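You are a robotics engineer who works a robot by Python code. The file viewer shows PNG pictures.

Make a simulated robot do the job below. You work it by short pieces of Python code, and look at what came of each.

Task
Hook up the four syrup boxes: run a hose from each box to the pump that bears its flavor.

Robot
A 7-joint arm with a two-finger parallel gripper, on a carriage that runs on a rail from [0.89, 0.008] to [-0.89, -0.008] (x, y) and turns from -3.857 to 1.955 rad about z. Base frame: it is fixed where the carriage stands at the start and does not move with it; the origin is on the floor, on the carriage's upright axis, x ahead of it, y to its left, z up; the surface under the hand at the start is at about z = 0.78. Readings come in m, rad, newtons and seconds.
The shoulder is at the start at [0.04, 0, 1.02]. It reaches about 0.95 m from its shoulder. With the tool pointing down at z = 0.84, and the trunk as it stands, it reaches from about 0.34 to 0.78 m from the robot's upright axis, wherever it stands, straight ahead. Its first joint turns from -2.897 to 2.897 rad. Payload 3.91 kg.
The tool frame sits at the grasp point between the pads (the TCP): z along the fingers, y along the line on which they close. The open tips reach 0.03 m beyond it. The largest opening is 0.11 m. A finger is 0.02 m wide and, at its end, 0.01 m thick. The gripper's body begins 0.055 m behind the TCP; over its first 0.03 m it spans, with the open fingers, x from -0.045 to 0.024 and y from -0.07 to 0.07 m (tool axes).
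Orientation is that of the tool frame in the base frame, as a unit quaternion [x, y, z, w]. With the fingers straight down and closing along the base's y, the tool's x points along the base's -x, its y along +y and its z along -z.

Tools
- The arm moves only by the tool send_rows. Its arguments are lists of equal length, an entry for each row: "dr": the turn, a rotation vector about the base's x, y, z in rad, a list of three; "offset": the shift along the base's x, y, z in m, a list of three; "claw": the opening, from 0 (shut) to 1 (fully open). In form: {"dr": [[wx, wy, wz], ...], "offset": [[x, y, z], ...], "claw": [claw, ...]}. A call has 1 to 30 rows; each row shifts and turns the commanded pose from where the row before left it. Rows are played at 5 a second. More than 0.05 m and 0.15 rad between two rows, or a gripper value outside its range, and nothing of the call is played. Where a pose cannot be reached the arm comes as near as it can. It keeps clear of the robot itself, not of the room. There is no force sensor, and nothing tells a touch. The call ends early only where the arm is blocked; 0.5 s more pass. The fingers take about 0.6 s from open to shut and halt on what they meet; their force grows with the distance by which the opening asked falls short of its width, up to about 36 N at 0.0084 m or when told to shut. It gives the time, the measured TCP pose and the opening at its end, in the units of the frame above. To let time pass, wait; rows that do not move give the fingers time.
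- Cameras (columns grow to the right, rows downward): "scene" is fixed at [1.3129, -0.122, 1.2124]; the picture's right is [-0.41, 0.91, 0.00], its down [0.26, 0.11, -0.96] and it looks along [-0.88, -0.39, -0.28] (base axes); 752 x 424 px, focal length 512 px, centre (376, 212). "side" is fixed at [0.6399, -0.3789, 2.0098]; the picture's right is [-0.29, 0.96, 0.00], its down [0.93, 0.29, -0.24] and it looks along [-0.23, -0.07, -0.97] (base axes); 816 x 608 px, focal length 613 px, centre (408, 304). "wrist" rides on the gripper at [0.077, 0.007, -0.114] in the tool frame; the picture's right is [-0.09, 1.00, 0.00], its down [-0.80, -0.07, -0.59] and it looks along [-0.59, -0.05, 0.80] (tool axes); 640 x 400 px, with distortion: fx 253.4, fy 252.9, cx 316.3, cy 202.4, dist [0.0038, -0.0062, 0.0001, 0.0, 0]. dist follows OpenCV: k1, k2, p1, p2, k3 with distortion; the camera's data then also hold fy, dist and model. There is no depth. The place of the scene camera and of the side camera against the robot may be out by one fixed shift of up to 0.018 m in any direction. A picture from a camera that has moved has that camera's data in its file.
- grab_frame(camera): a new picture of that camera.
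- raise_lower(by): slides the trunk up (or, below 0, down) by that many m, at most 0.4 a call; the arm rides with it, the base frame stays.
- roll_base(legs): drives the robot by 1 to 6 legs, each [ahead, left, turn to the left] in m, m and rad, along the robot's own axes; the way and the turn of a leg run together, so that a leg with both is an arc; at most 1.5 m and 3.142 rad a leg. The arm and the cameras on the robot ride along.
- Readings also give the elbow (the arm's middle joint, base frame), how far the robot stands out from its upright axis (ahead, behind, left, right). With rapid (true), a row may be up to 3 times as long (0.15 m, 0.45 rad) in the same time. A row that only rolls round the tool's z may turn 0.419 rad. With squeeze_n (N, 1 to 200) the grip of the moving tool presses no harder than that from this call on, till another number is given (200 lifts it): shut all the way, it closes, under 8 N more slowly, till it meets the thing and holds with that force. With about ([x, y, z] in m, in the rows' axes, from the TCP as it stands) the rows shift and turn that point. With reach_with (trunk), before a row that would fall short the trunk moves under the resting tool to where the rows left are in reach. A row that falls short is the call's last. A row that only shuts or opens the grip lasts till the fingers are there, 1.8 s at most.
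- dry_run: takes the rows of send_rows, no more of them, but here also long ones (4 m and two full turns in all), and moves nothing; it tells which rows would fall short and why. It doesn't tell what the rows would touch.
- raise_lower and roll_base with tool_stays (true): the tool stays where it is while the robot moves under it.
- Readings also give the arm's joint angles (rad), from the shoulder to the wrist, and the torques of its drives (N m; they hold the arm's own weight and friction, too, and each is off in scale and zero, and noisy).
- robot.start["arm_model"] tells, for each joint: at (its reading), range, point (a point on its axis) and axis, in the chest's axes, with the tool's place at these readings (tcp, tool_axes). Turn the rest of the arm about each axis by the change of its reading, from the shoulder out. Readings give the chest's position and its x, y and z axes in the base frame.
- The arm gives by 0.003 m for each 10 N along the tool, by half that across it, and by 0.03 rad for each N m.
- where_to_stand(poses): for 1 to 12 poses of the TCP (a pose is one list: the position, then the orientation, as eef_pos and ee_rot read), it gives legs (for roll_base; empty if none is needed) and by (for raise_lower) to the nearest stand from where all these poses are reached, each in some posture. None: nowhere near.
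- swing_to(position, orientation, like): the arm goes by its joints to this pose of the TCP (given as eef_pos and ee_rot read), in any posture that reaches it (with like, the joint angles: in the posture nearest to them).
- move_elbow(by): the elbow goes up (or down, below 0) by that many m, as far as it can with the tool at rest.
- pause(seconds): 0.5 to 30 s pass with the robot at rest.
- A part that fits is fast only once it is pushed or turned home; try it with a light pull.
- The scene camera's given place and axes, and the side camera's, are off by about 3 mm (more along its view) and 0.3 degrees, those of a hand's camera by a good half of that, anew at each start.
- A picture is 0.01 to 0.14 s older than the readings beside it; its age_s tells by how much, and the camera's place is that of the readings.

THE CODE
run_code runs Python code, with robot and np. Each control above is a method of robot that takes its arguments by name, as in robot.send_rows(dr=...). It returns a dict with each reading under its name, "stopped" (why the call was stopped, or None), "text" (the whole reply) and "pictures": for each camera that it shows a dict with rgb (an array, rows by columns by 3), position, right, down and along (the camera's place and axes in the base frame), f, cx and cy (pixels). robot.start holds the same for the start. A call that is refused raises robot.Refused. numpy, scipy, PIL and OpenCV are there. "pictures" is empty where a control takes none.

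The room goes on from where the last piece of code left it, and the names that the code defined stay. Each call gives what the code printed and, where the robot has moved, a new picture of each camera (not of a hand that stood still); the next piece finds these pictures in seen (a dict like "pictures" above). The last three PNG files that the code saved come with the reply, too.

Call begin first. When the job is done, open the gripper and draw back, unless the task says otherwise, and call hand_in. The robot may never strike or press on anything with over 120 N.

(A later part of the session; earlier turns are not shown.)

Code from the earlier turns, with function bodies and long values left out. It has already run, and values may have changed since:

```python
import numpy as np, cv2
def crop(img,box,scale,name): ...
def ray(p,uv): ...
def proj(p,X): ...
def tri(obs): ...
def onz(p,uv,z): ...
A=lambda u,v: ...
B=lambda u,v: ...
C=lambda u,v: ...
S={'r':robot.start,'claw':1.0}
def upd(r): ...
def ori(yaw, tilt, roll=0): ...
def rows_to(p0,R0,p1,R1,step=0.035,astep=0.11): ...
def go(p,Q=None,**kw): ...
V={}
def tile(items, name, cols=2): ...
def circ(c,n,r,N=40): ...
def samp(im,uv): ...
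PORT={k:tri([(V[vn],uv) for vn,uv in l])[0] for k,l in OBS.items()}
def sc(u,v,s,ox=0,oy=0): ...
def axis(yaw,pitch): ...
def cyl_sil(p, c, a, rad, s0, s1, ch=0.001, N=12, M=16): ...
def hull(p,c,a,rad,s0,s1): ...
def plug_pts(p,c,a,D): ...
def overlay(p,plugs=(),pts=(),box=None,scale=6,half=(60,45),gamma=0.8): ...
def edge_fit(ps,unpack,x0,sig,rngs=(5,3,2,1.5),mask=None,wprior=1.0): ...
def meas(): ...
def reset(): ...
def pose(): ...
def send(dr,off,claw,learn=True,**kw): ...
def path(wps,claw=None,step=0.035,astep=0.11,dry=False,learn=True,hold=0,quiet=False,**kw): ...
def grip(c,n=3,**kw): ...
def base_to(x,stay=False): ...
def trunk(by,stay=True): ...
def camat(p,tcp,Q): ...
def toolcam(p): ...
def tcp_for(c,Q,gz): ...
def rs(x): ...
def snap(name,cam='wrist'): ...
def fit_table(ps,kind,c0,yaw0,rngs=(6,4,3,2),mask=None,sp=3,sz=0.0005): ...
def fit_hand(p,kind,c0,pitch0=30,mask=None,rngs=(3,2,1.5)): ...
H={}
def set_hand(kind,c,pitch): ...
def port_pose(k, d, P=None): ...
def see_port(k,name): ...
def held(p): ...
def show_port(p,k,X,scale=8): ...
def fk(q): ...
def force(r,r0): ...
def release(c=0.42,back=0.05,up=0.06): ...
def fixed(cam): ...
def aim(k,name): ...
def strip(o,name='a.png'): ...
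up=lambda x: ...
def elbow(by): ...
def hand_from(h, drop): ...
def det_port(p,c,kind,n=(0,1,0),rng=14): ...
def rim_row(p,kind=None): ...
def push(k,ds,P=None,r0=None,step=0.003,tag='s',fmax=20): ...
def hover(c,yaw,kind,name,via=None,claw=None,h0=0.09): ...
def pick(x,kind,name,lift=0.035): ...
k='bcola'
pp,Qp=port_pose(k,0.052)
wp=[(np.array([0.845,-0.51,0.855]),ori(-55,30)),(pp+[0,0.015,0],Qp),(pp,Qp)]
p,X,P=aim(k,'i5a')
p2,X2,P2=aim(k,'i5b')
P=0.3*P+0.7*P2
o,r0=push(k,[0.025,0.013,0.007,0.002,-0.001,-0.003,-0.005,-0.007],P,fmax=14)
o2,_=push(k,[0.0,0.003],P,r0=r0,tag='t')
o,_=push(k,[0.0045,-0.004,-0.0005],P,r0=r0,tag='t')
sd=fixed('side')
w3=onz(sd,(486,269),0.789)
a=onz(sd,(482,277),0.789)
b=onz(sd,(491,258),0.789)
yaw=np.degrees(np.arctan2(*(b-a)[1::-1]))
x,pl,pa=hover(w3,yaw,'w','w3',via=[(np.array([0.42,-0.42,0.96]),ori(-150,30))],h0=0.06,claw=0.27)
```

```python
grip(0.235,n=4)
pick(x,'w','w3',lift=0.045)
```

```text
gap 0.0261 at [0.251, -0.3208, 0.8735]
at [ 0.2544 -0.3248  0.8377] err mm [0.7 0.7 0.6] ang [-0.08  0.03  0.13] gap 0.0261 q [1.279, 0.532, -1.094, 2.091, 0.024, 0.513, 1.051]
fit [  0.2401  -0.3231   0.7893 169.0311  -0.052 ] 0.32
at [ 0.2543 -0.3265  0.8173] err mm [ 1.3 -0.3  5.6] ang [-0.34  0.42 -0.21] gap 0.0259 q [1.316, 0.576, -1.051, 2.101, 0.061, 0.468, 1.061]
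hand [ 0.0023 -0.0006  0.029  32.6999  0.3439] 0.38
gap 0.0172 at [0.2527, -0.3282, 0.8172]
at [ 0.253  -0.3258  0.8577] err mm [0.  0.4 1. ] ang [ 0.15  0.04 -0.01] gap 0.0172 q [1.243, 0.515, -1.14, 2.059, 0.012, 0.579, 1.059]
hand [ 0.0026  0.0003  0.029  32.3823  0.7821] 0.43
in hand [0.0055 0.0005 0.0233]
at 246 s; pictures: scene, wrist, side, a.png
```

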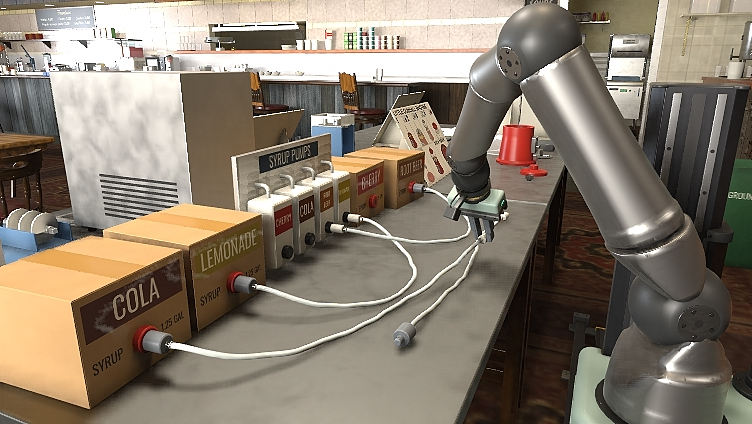

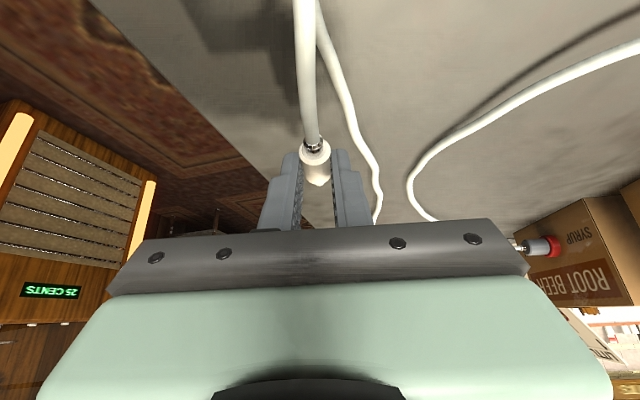

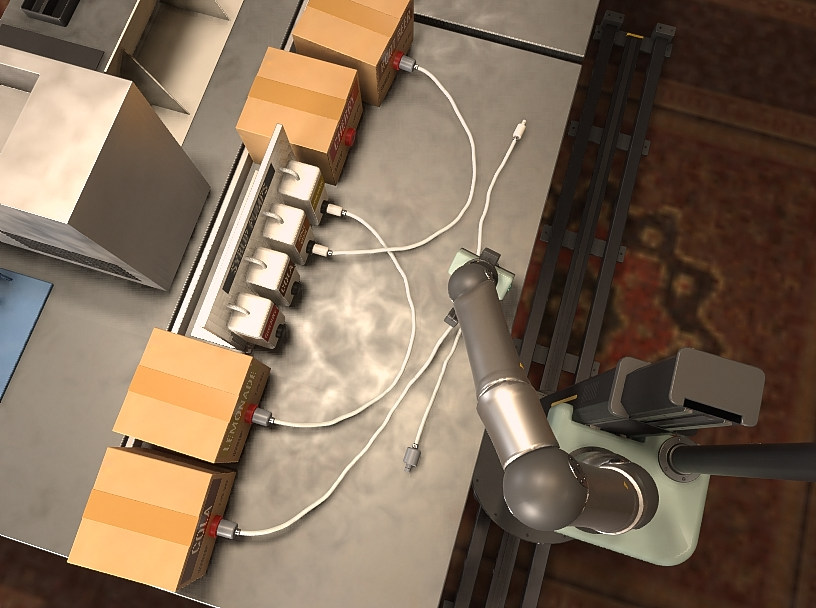

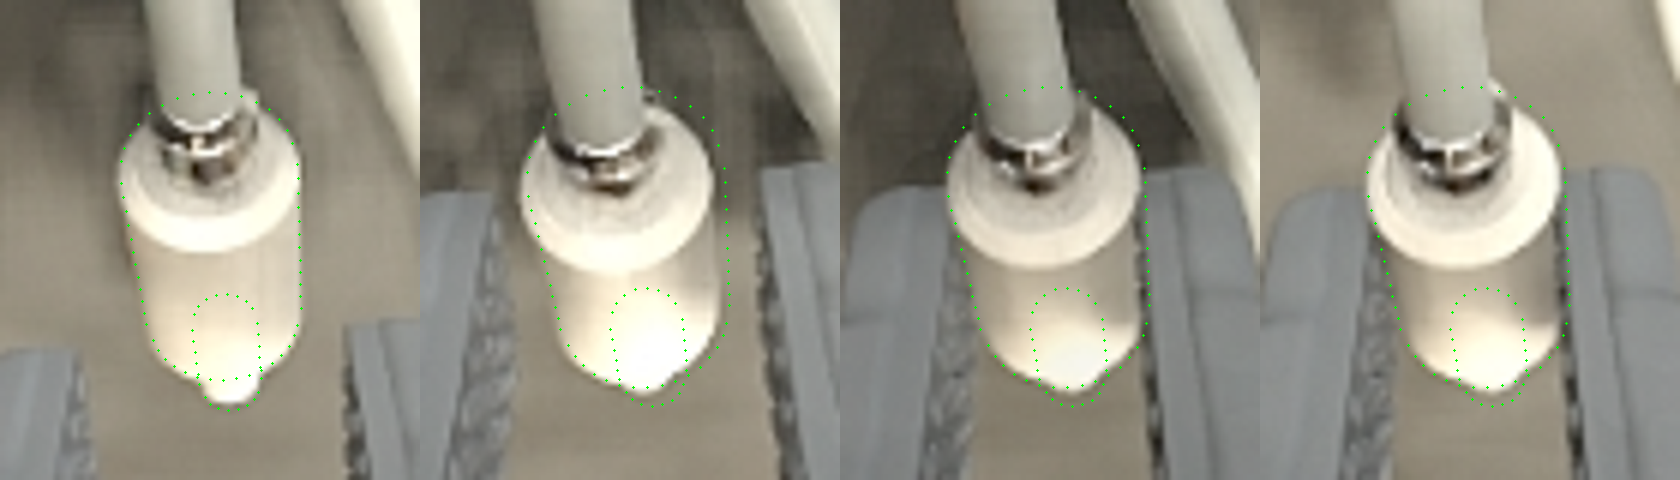

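```python
Qg=ori(178,30)
path([(np.array([0.255,-0.388,0.85]),Qg),(np.array([0.255,-0.388,0.8185]),Qg)],step=0.008)
grip(0.33,n=5)
t,Q=pose();go(t+[0,0,0.04],Q,step=0.01)
pa=snap('w3r');x,pl=fit_table([pa],'w',[0.24,-0.388],178,rngs=(9,6,4,3,2,1.5),sz=0.00003,sp=0.2)
tile([overlay(pa,[pl],scale=7)],'a.png')
```

```text
at [ 0.2557 -0.3865  0.8186] err mm [0.7 1.5 0.1] ang [ 0.05 -0.09 -0.03] gap 0.0172 q [1.363, 0.609, -0.953, 1.974, 0.087, 0.496, 0.958]
gap 0.0367 at [0.2557, -0.3866, 0.8186]
at [ 0.2567 -0.3881  0.8585] err mm [ 1.6 -0.2 -0.1] ang [ 0.07 -0.08 -0.01] gap 0.0367 q [1.312, 0.55, -1.016, 1.937, 0.051, 0.585, 0.956]
fit [  0.2424  -0.3855   0.7893 177.3837   0.0044] 0.21
at 251 s; pictures: scene, wrist, side, a.png
```

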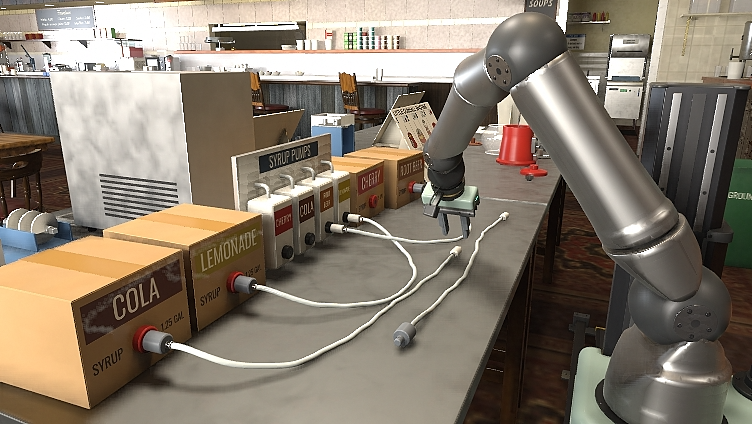

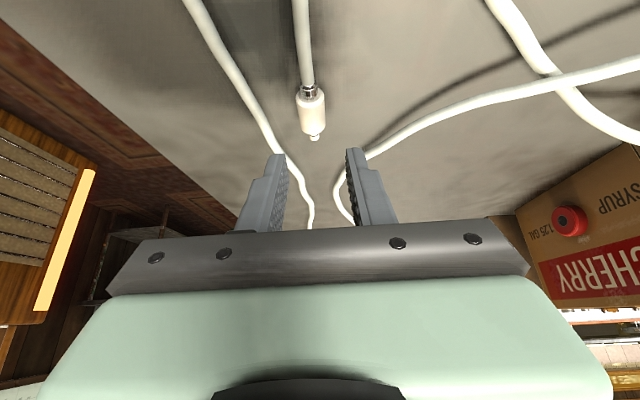

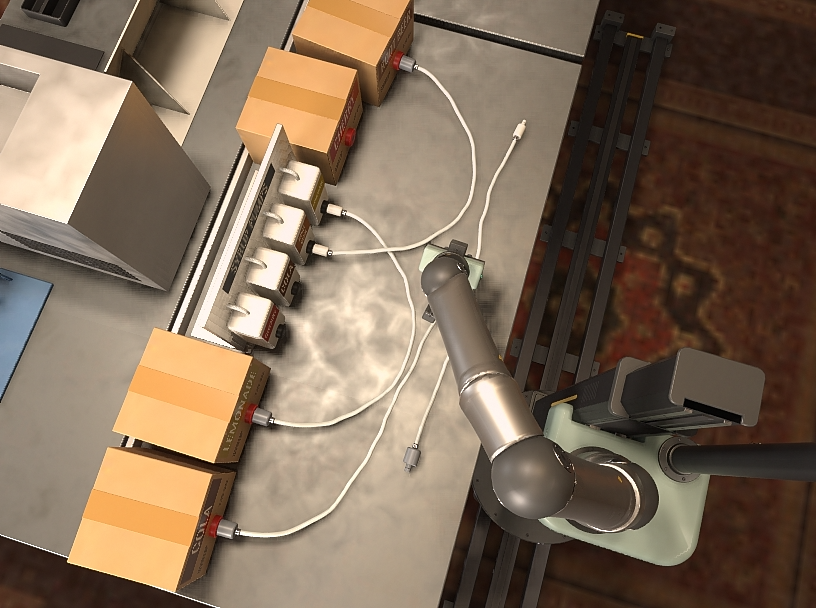

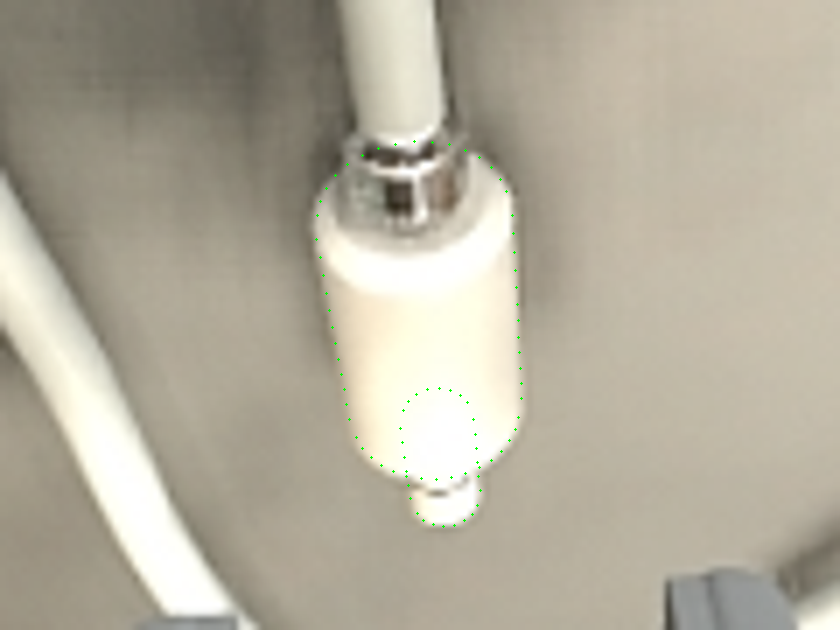

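```python
grip(0.255,n=4)
pick(x,'w','w3',lift=0.045)
```

```text
gap 0.0281 at [0.2567, -0.388, 0.8585]
at [ 0.2558 -0.387   0.8374] err mm [ 0.2 -0.9  0.3] ang [0.04 0.02 0.11] gap 0.0281 q [1.335, 0.585, -0.988, 1.957, 0.075, 0.541, 0.962]
fit [  0.2424  -0.3851   0.7893 177.0801   0.0131] 0.19
at [ 0.2552 -0.3857  0.8114] err mm [-0.3 -0.1 -0.3] ang [ 0.12  0.04 -0.2 ] gap 0.0281 q [1.363, 0.627, -0.953, 1.977, 0.105, 0.489, 0.967]
hand [-0.0002  0.0007  0.0265 29.3458  0.1563] 0.21
gap 0.0175 at [0.2552, -0.3856, 0.8115]
at [ 0.2552 -0.386   0.8579] err mm [-0.3 -0.4  1.2] ang [ 0.12  0.04 -0.2 ] gap 0.0175 q [1.323, 0.545, -1.002, 1.937, 0.026, 0.592, 0.991]
hand [-0.0003  0.0004  0.0265 30.1026 -0.0324] 0.4
in hand [-0.0005  0.0003  0.0268]
at 257 s; pictures: scene, wrist, side, a.png
```

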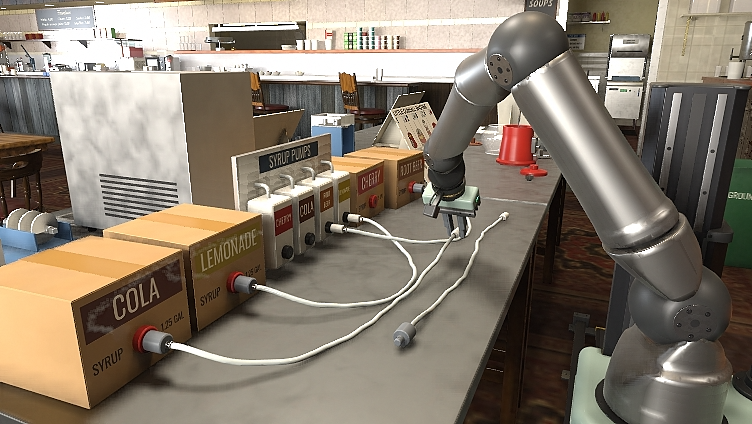

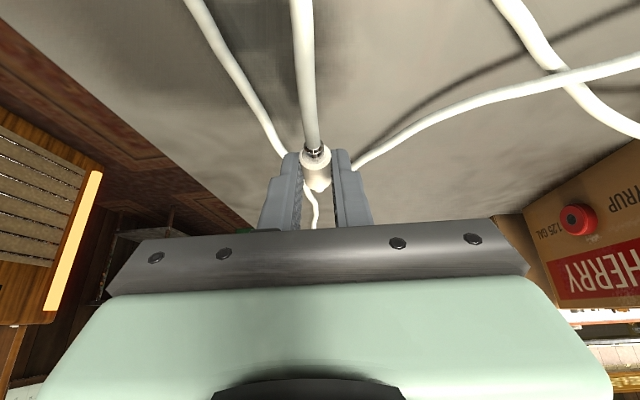

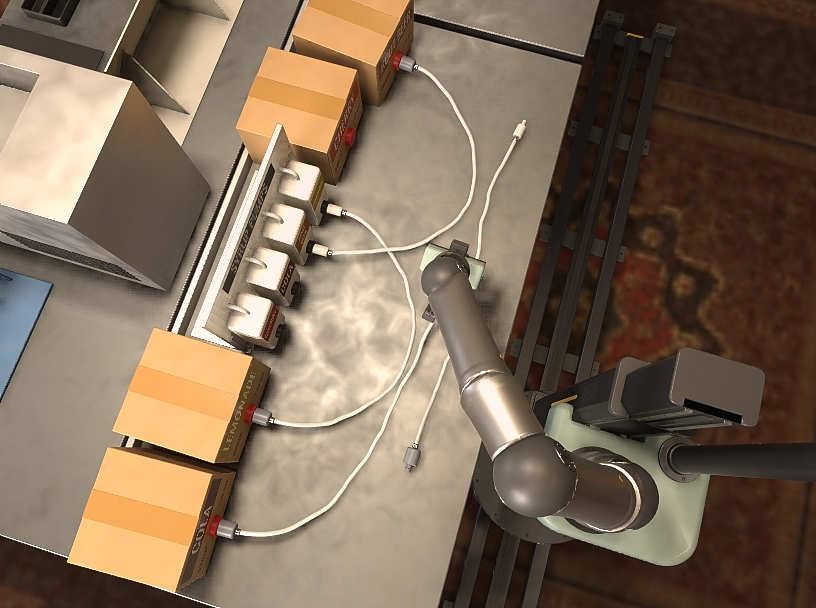

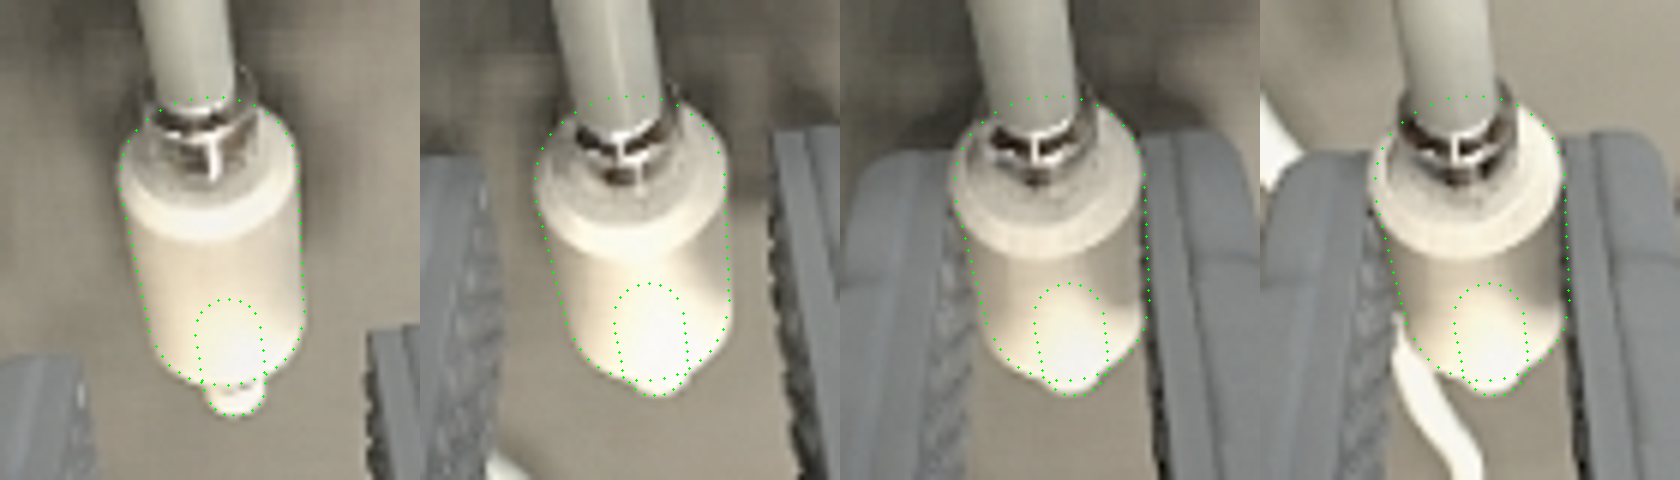

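```python
H['c'][1]=-0.0001
k='pcola';pp,Qp=port_pose(k,0.05)
wp=[(np.array([0.29,-0.42,0.91]),ori(-170,30)),(np.array([0.345,-0.53,0.92]),ori(-135,30)),(np.array([0.395,-0.575,0.88]),ori(-95,30)),(pp,Qp)]
print(path(wp,dry=True));path(wp,step=0.012,astep=0.07)
p,X,P=aim(k,'i6a')
o0,_=push(k,[0.03],P,step=0.006)
p2,X2,P2=aim(k,'i6b');print(P,P2)
tile([show_port(p,k,X),show_port(p2,k,X2)],'b.png')
```

```text
every row is in reach
at [ 0.3999 -0.5887  0.852 ] err mm [-0.6 -0.2 -0.5] ang [ 0.16 -0.07 -0.14] gap 0.0175 q [1.941, 0.504, -0.01, 1.702, 0.426, 0.485, -0.717]
port seen [ 0.4008 -0.6663  0.8292] diff mm [-0.2 -0.  -0.3] score 0.47
d=30.0 err [-0.4 -1.2 -0.7] ang [ 0.34 -0.05 -0.07] F [0. 0. 0.] push 0.0 gap 0.0175 rim 220.04
port seen [ 0.4009 -0.6663  0.8298] diff mm [-0.2 -0.   0.3] score 0.24
[ 0.401  -0.6661  0.829 ] [ 0.4006 -0.6658  0.83  ]
at 265 s; pictures: scene, wrist, side, b.png
```

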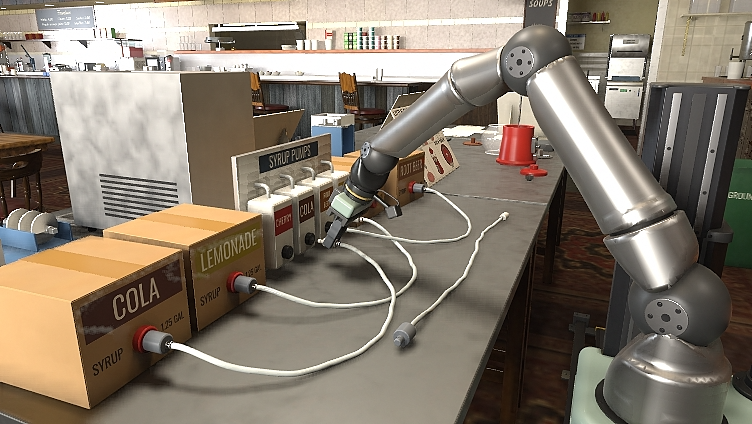

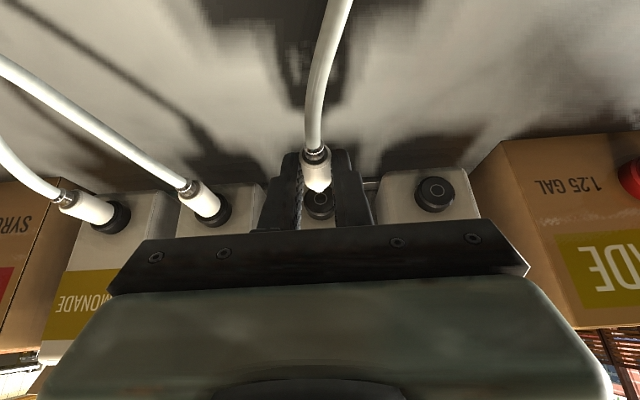

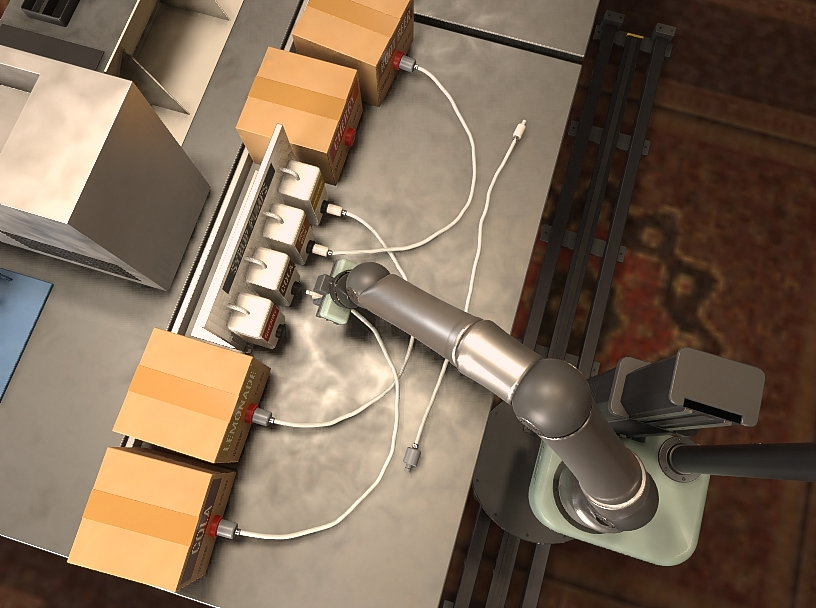

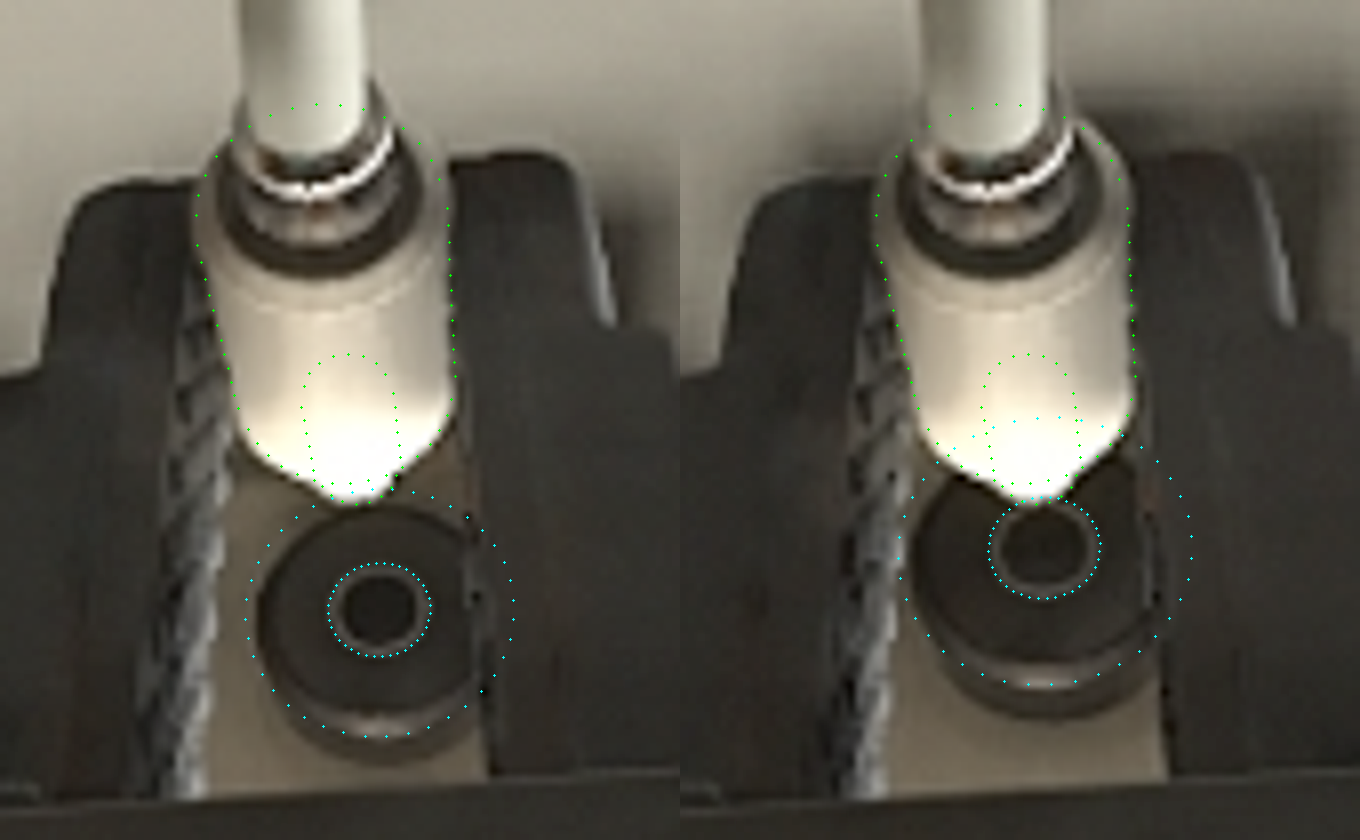

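```python
P=(P+P2)/2
o,r0=push(k,[0.022,0.012,0.007,0.003,0.0,-0.002,-0.004,-0.006,-0.0075],P,fmax=14)
o2,_=push(k,[0.0,0.003],P,r0=r0,tag='t');strip(o+o2)
```

```text
d=22.0 err [-0.3  0.1  0.7] ang [ 0.16 -0.07 -0.14] F [0. 0. 0.] push 0.0 gap 0.0175 rim 215.19
d=12.0 err [ 0.4 -0.1  0.5] ang [ 0.16 -0.03  0.01] F [-1.2 -0.6  0.2] push 0.6 gap 0.0175 rim 210.74
d=7.0 err [ 0.1  0.9 -0.3] ang [ 0.44 -0.26  0.07] F [-2.1 -3.2  0.4] push 3.2 gap 0.0175 rim 210.59
d=3.0 err [-0.2  2.4  0.7] ang [ 0.08 -0.07  0.19] F [-2.7 -7.4 -0.9] push 7.4 gap 0.0175 rim 210.43
d=0.0 err [-0.5  4.6  0.7] ang [ 0.18 -0.12  0.29] F [ -3.2 -11.2  -0.4] push 11.2 gap 0.0175 rim 209.97
d=-2.0 err [0.3 2.6 0.2] ang [ 0.08 -0.07  0.19] F [-2.9 -9.5 -0.9] push 9.5 gap 0.0175 rim 209.41
d=-4.0 err [-0.7  4.7  1. ] ang [ 0.18 -0.12  0.29] F [ -3.7 -12.3   0.5] push 12.3 gap 0.0175 rim 208.89
d=-6.0 err [-0.7  6.6  1.1] ang [ 0.49 -0.12  0.29] F [ -3.2 -16.3   0.2] push 16.3 gap 0.0175 rim 209.1
force limit
d=0.0 err [-0.4  0.8  0.8] ang [-0.08 -0.07  0.19] F [-0.5  1.2  2.1] push -1.2 gap 0.0175 rim 209.04
d=3.0 err [-0.3 -2.   0.5] ang [-0.41  0.07  0.07] F [0.4 8.2 2.7] push -8.2 gap 0.0175 rim 208.95
at 272 s; pictures: scene, wrist, side, a.png
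```

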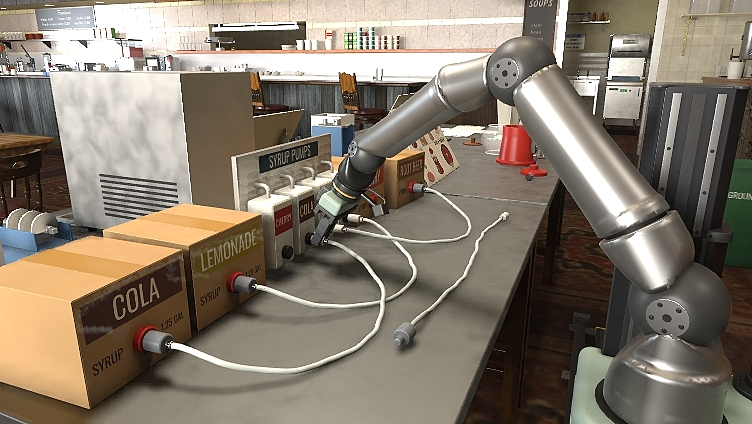

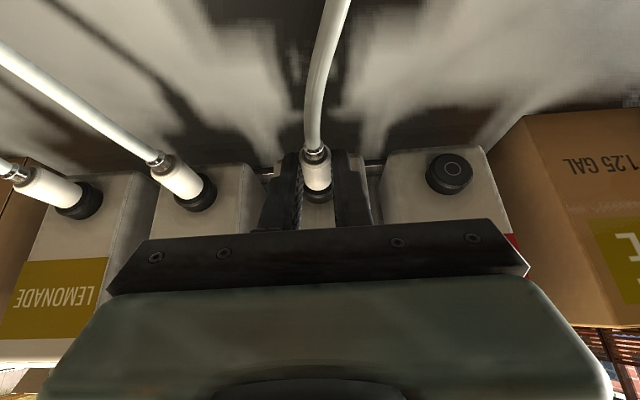

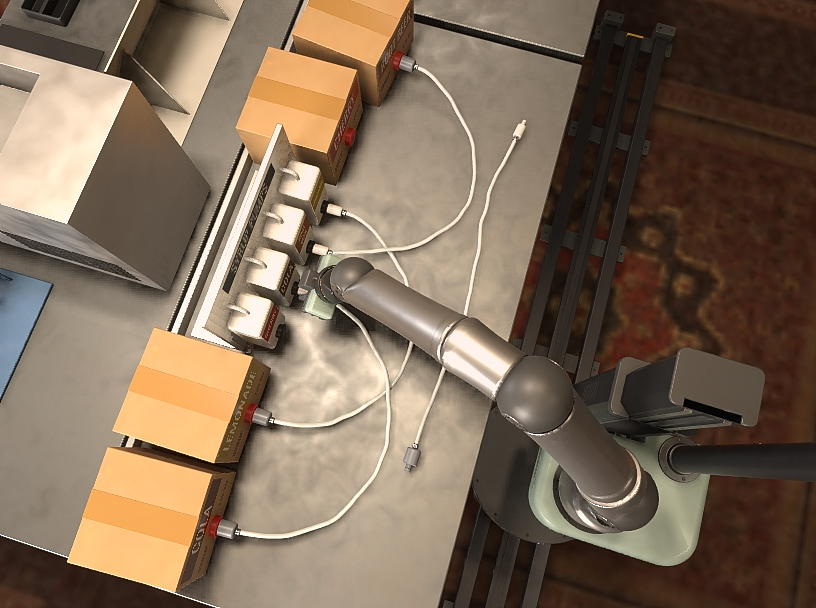

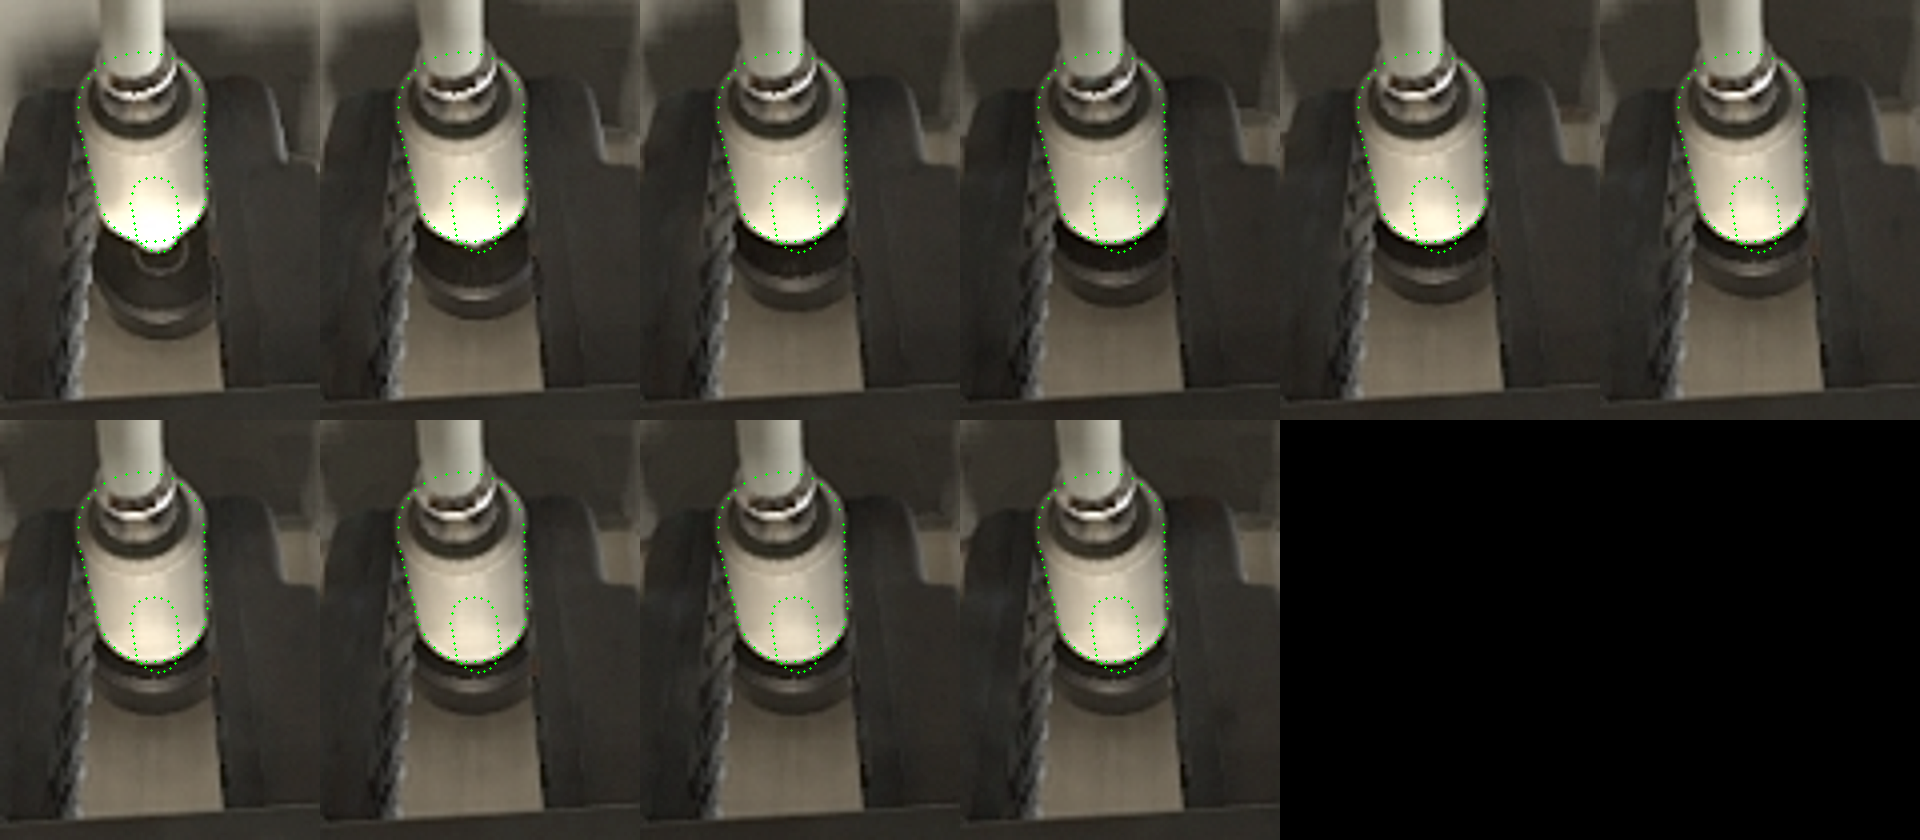

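```python
o,_=push(k,[0.0045,-0.003,0.0],P,r0=r0,tag='t')
release(c=0.33);snap('rel6')
go([0.50,-0.48,0.98],ori(-50,30))
base_to(0.33,stay=True)
sd=fixed('side');g4=onz(sd,(412.3,456.3),0.794);a=onz(sd,(416,444.5),0.794);b=onz(sd,(408,471),0.794);yaw=np.degrees(np.arctan2(*(b-a)[1::-1]));print(g4,yaw)
x,pl,pa=hover(g4,yaw,'g','g4',h0=0.06)
tile([overlay(pa,[pl],scale=7),overlay(V['rel6'],pts=[PORT['pcola']],scale=7)],'a.png')
```

```text
d=4.5 err [ 0.1 -5.  -1.1] ang [-0.77  0.22  0.03] F [ 1.1 10.9  2.5] push -10.9 gap 0.0175 rim 209.28
d=-3.0 err [-0.7  2.9  0.6] ang [ 0.18 -0.12  0.29] F [-2.  -6.8 -0.2] push 6.8 gap 0.0175 rim 209.23
d=0.0 err [-0.6  0.   0.4] ang [-0.25 -0.09  0.11] F [-1.8  1.1  0.2] push -1.1 gap 0.0175 rim 209.31
gap 0.0366 at [0.4008, -0.6378, 0.8518]
at [ 0.3985 -0.5887  0.9121] err mm [-1.7 -0.6 -0.4] ang [0.1  0.23 0.03] gap 0.0366 q [1.895, 0.436, -0.072, 1.63, 0.384, 0.623, -0.658]
at [ 0.4991 -0.4796  0.9787] err mm [-0.9  0.4 -1.3] ang [ 0.09  0.29 -0.1 ] gap 0.0366 q [2.051, 0.147, 0.117, 1.845, 0.538, 0.951, -1.34]
base [0.337, 0.0029, 0.8991] tcp [0.5055, -0.4792, 0.9789] [1.665, 0.082, 0.267, 1.929, 0.358, 0.707, -0.754]
[ 0.6409 -0.3561  0.794 ] -0.2651866090800266
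every row is in reach
at [ 0.6313 -0.3554  0.8739] err mm [ 2.4  0.7 -0.9] ang [ 0.06 -0.27  0.04] gap 0.0466 q [1.576, 0.18, 0.44, 2.152, 0.648, 0.703, -1.621]
fit [ 0.6406 -0.3577  0.7938 -1.5926 -0.0382] 0.31
at 286 s; pictures: scene, wrist, side, a.png
```

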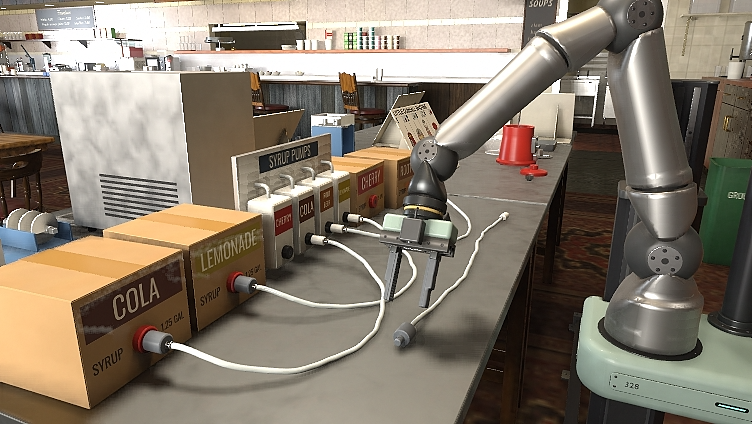

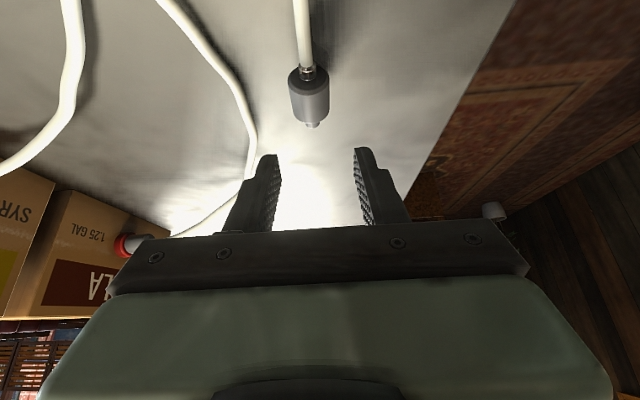

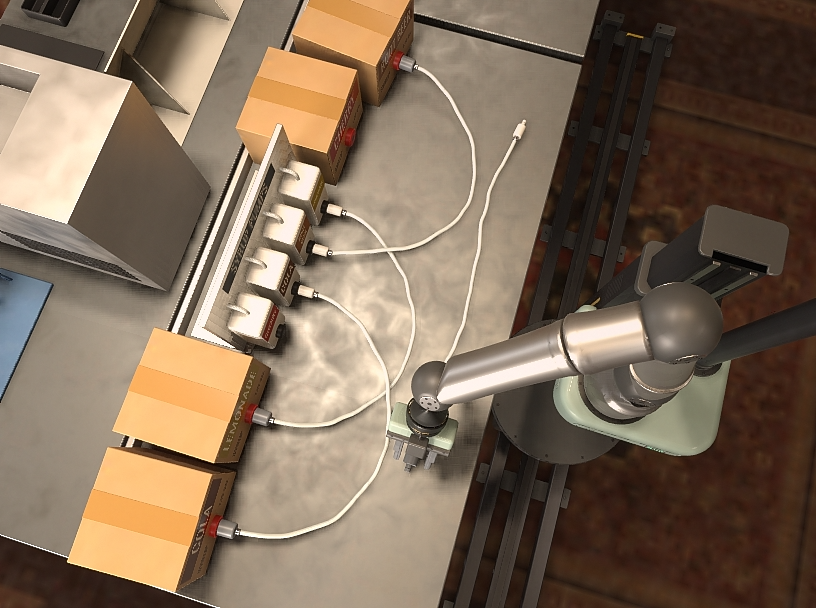

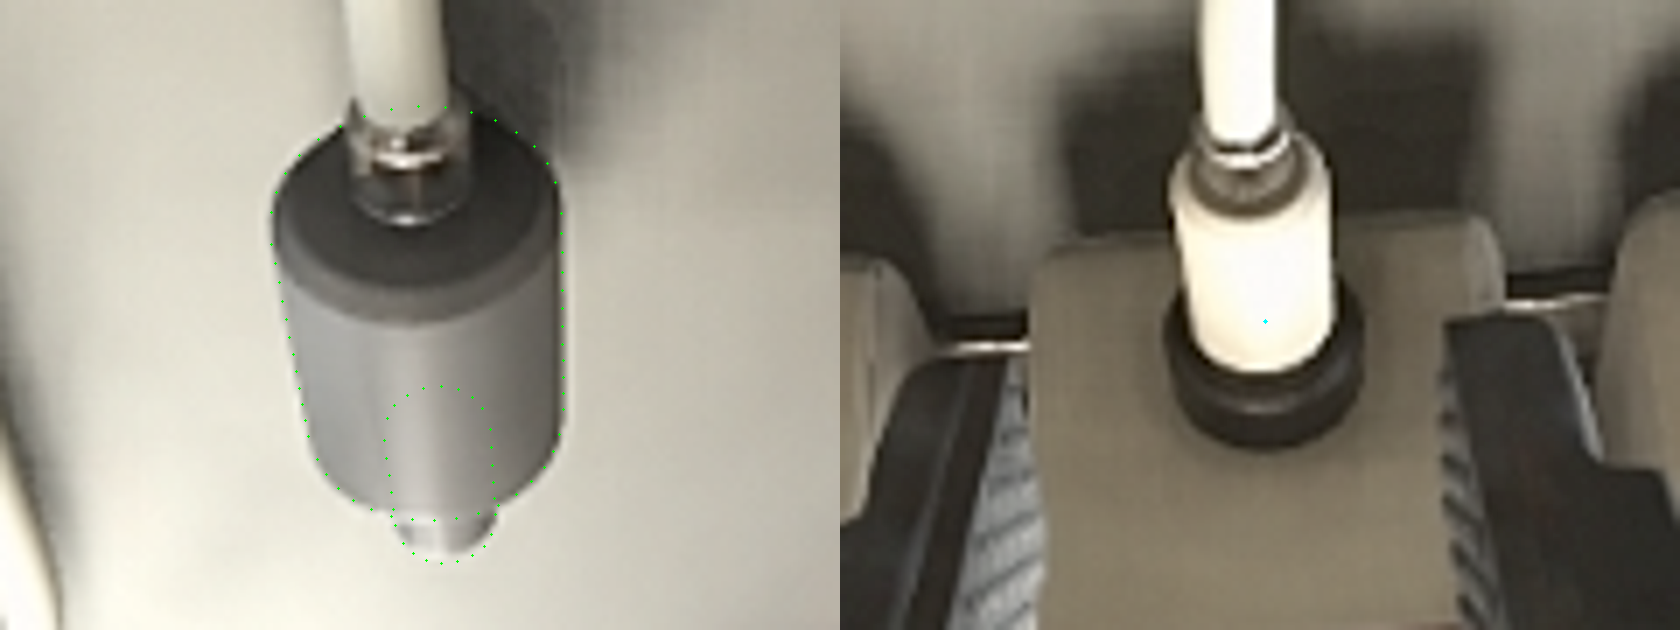

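```python
grip(0.37,n=4)
pick(x,'g','g4')
path([(np.array([0.64,-0.35,0.97]),ori(0,45))],step=0.02,astep=0.06)
trunk(0.2,stay=False)
wp=[(np.array([0.62,-0.35,1.35]),ori(-15,70)),(np.array([0.61,-0.36,1.44]),ori(-30,80))]
wp2=[(np.array([0.61,-0.37,1.55]),ori(-40,85))]
d=path(wp+wp2,dry=True);print(d)
if 'every row' in d:
    path(wp,step=0.018,astep=0.06);path(wp2,step=0.008,astep=0.06,hold=5)
```

```text
gap 0.0407 at [0.6314, -0.3555, 0.8738]
at [ 0.6277 -0.357   0.8405] err mm [-0.9  0.3  0.7] ang [-0.19  0.21  0.12] gap 0.0407 q [1.573, 0.241, 0.438, 2.194, 0.681, 0.604, -1.677]
fit [ 0.6413 -0.3585  0.7938 -2.0029 -0.0109] 0.22
at [ 0.6296 -0.3582  0.8146] err mm [-0.  -0.2 -0. ] ang [-0.08  0.2   0.08] gap 0.0407 q [1.604, 0.305, 0.483, 2.21, 0.691, 0.524, -1.705]
hand [ 0.0004  0.0011  0.0239 29.0085 -0.0211] 0.15
gap 0.0261 at [0.6295, -0.3583, 0.8146]
at [ 0.6297 -0.3577  0.8494] err mm [ 0.1  0.3 -0.2] ang [-0.07  0.32  0.08] gap 0.0261 q [1.592, 0.227, 0.464, 2.18, 0.656, 0.62, -1.632]
hand [ 0.0008 -0.0002  0.0232 29.5692 -0.3344] 0.37
in hand [ 0.0006 -0.0002  0.0237]
at [ 0.6396 -0.351   0.9704] err mm [-0.4 -1.   0.4] ang [0.   0.33 0.  ] gap 0.0261 q [1.691, 0.037, 0.452, 2.107, 0.935, 0.951, -1.792]
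trunk [0.337, 0.003, 1.0989] tcp [0.6399, -0.3505, 1.1693] [1.726, 0.038, 0.489, 2.108, 0.935, 0.946, -1.792]
every row is in reach
at [ 0.6097 -0.3613  1.4406] err mm [-0.3 -1.3  0.6] ang [-0.17 -0.39  0.15] gap 0.0261 q [1.834, -0.372, 0.332, 2.005, 1.545, 1.007, -1.562]
at [ 0.6104 -0.3713  1.5502] err mm [ 0.4 -1.3  0.2] ang [-0.14 -0.12 -0.05] gap 0.0261 q [1.88, -0.389, 0.379, 1.747, 1.429, 0.843, -1.244]
at 304 s; pictures: scene, wrist, side, a.png
```

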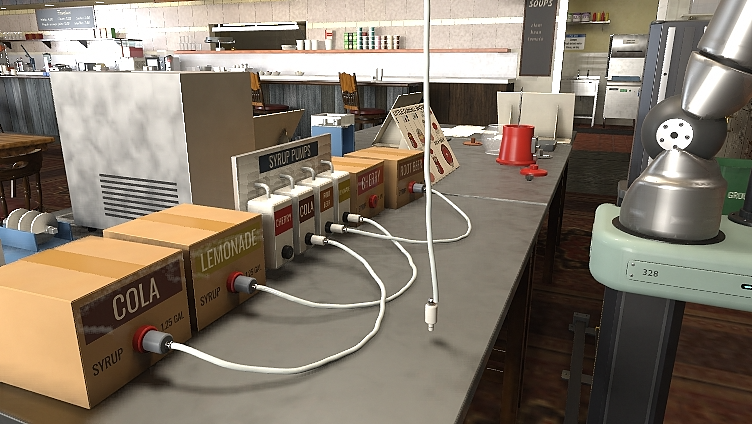

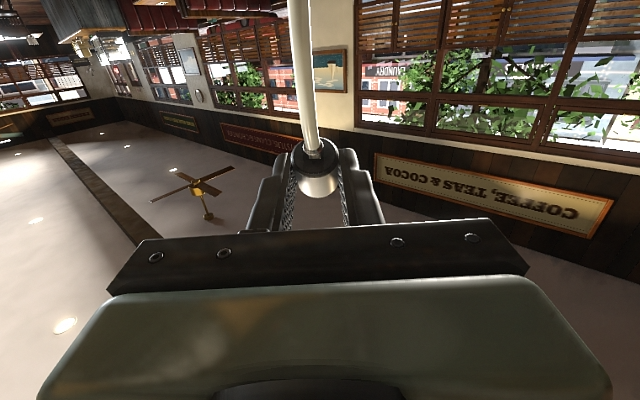

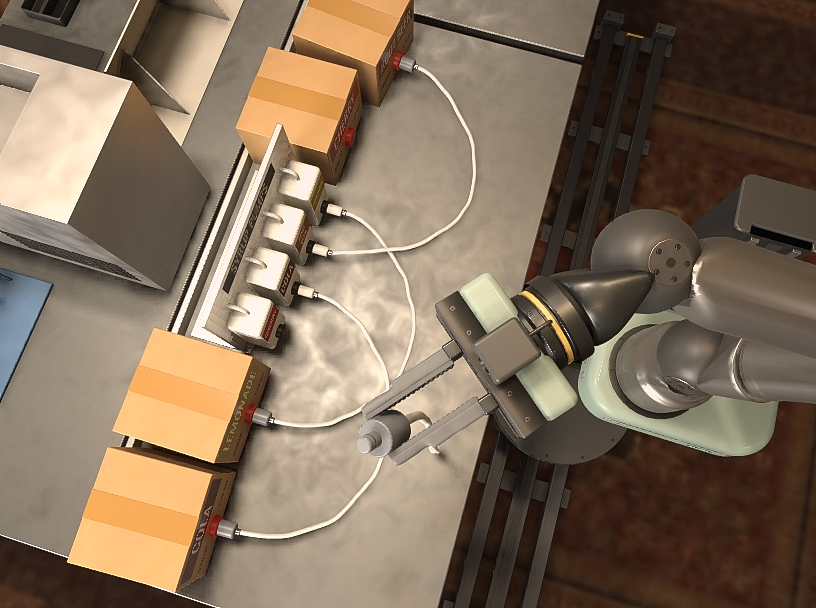

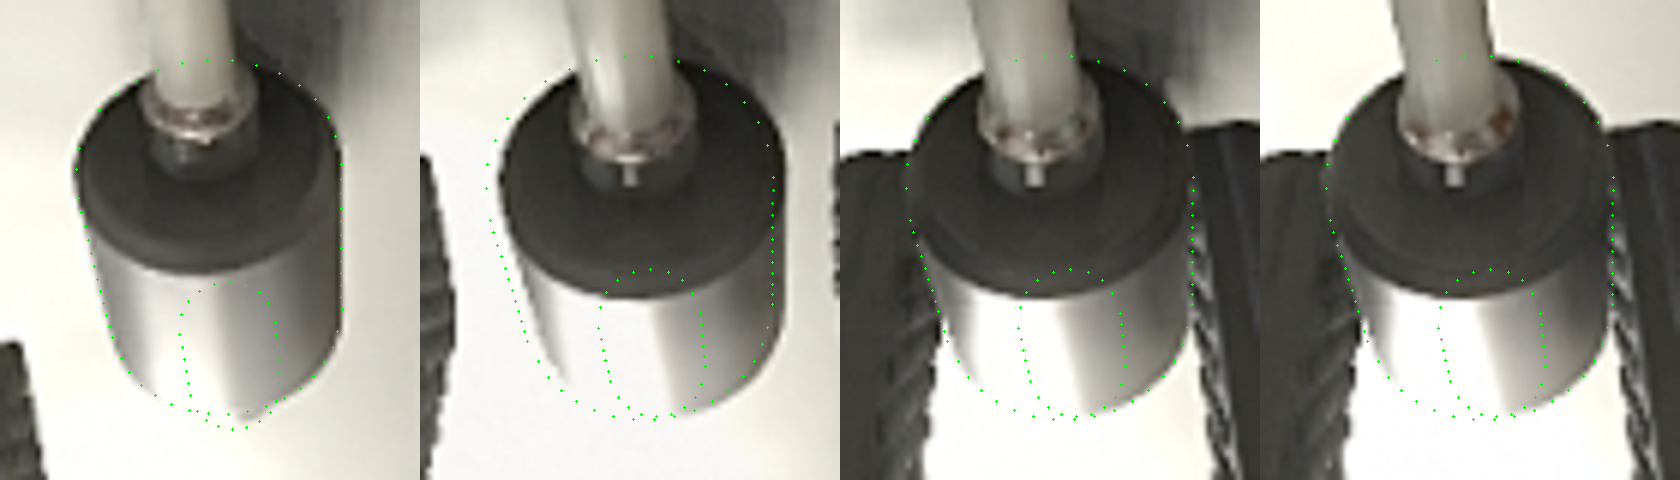

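```python
wp=[(np.array([0.67,-0.375,1.555]),ori(-105,78))]
wp2=[(np.array([0.665,-0.375,1.52]),ori(-110,78)),(np.array([0.56,-0.375,1.495]),ori(-120,75)),(np.array([0.40,-0.385,1.39]),ori(-135,62))]
d=path(wp+wp2,dry=True);print(d)
if 'every row' in d:
    path(wp,step=0.008,astep=0.05,hold=5);upd(robot.pause(seconds=3));a=fixed('scene')
    path(wp2,step=0.012,astep=0.05)
    tile([(a['rgb'],(300,150,560,420),2)],'a.png')
```

```text
every row is in reach
at [ 0.669  -0.3762  1.5526] err mm [-1.  -1.2 -2.4] ang [-0.22  0.26  0.18] gap 0.0261 q [2.829, -0.955, 0.845, 1.314, 0.557, 0.995, 0.305]
at [ 0.399  -0.3847  1.389 ] err mm [-1.   0.3 -1. ] ang [ 0.3  -0.03 -0.05] gap 0.0261 q [2.704, -0.77, 0.874, 1.908, -0.017, 0.82, 0.668]
at 324 s; pictures: scene, wrist, side, a.png
```

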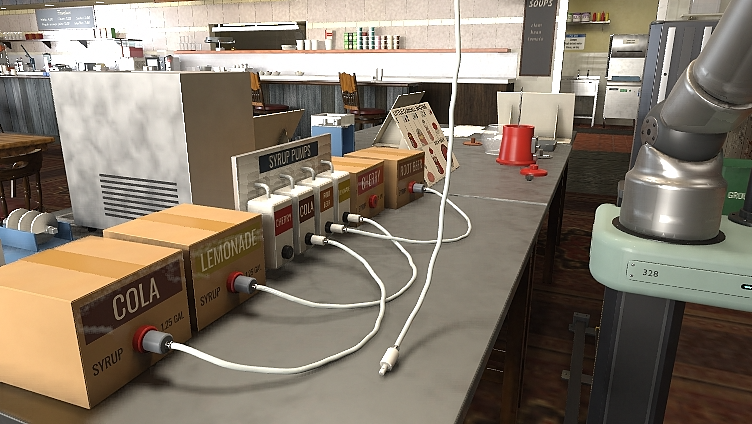

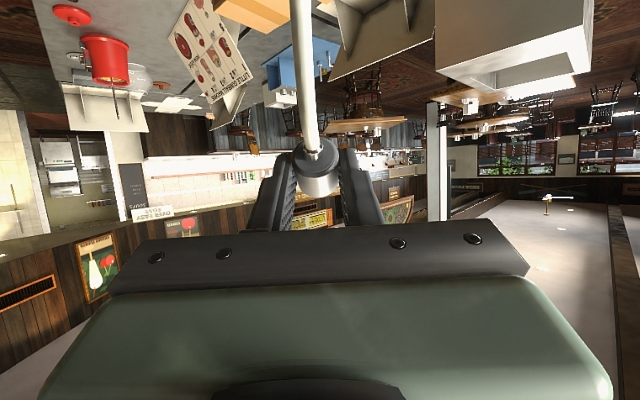

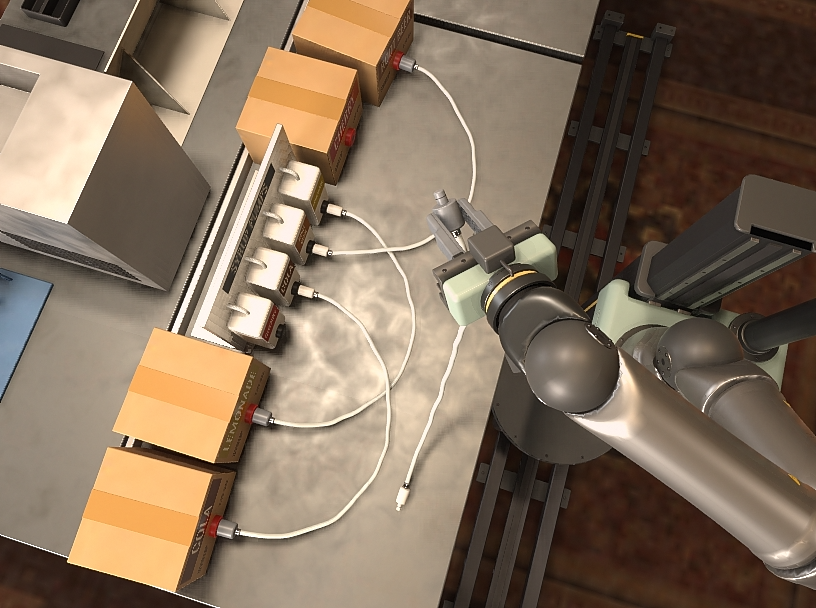

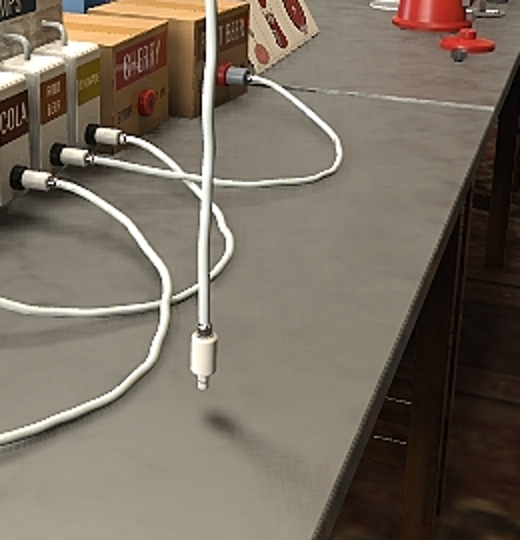

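```python
wp=[(np.array([0.22,-0.42,1.27]),ori(-140,52)),(np.array([0.08,-0.47,1.13]),ori(-135,40))]
d=path(wp,dry=True);print(d)
if 'every row' in d:
    path(wp,step=0.015,astep=0.05);print(S['r']['elbow'])
```

```text
every row is in reach
at [ 0.0795 -0.47    1.1298] err mm [-0.5  0.  -0.2] ang [-0.1   0.36  0.15] gap 0.0261 q [2.522, 0.232, 0.518, 1.983, -0.883, 0.401, 1.028]
[0.2915, -0.0793, 1.4618]
at 331 s; pictures: scene, wrist, side
```

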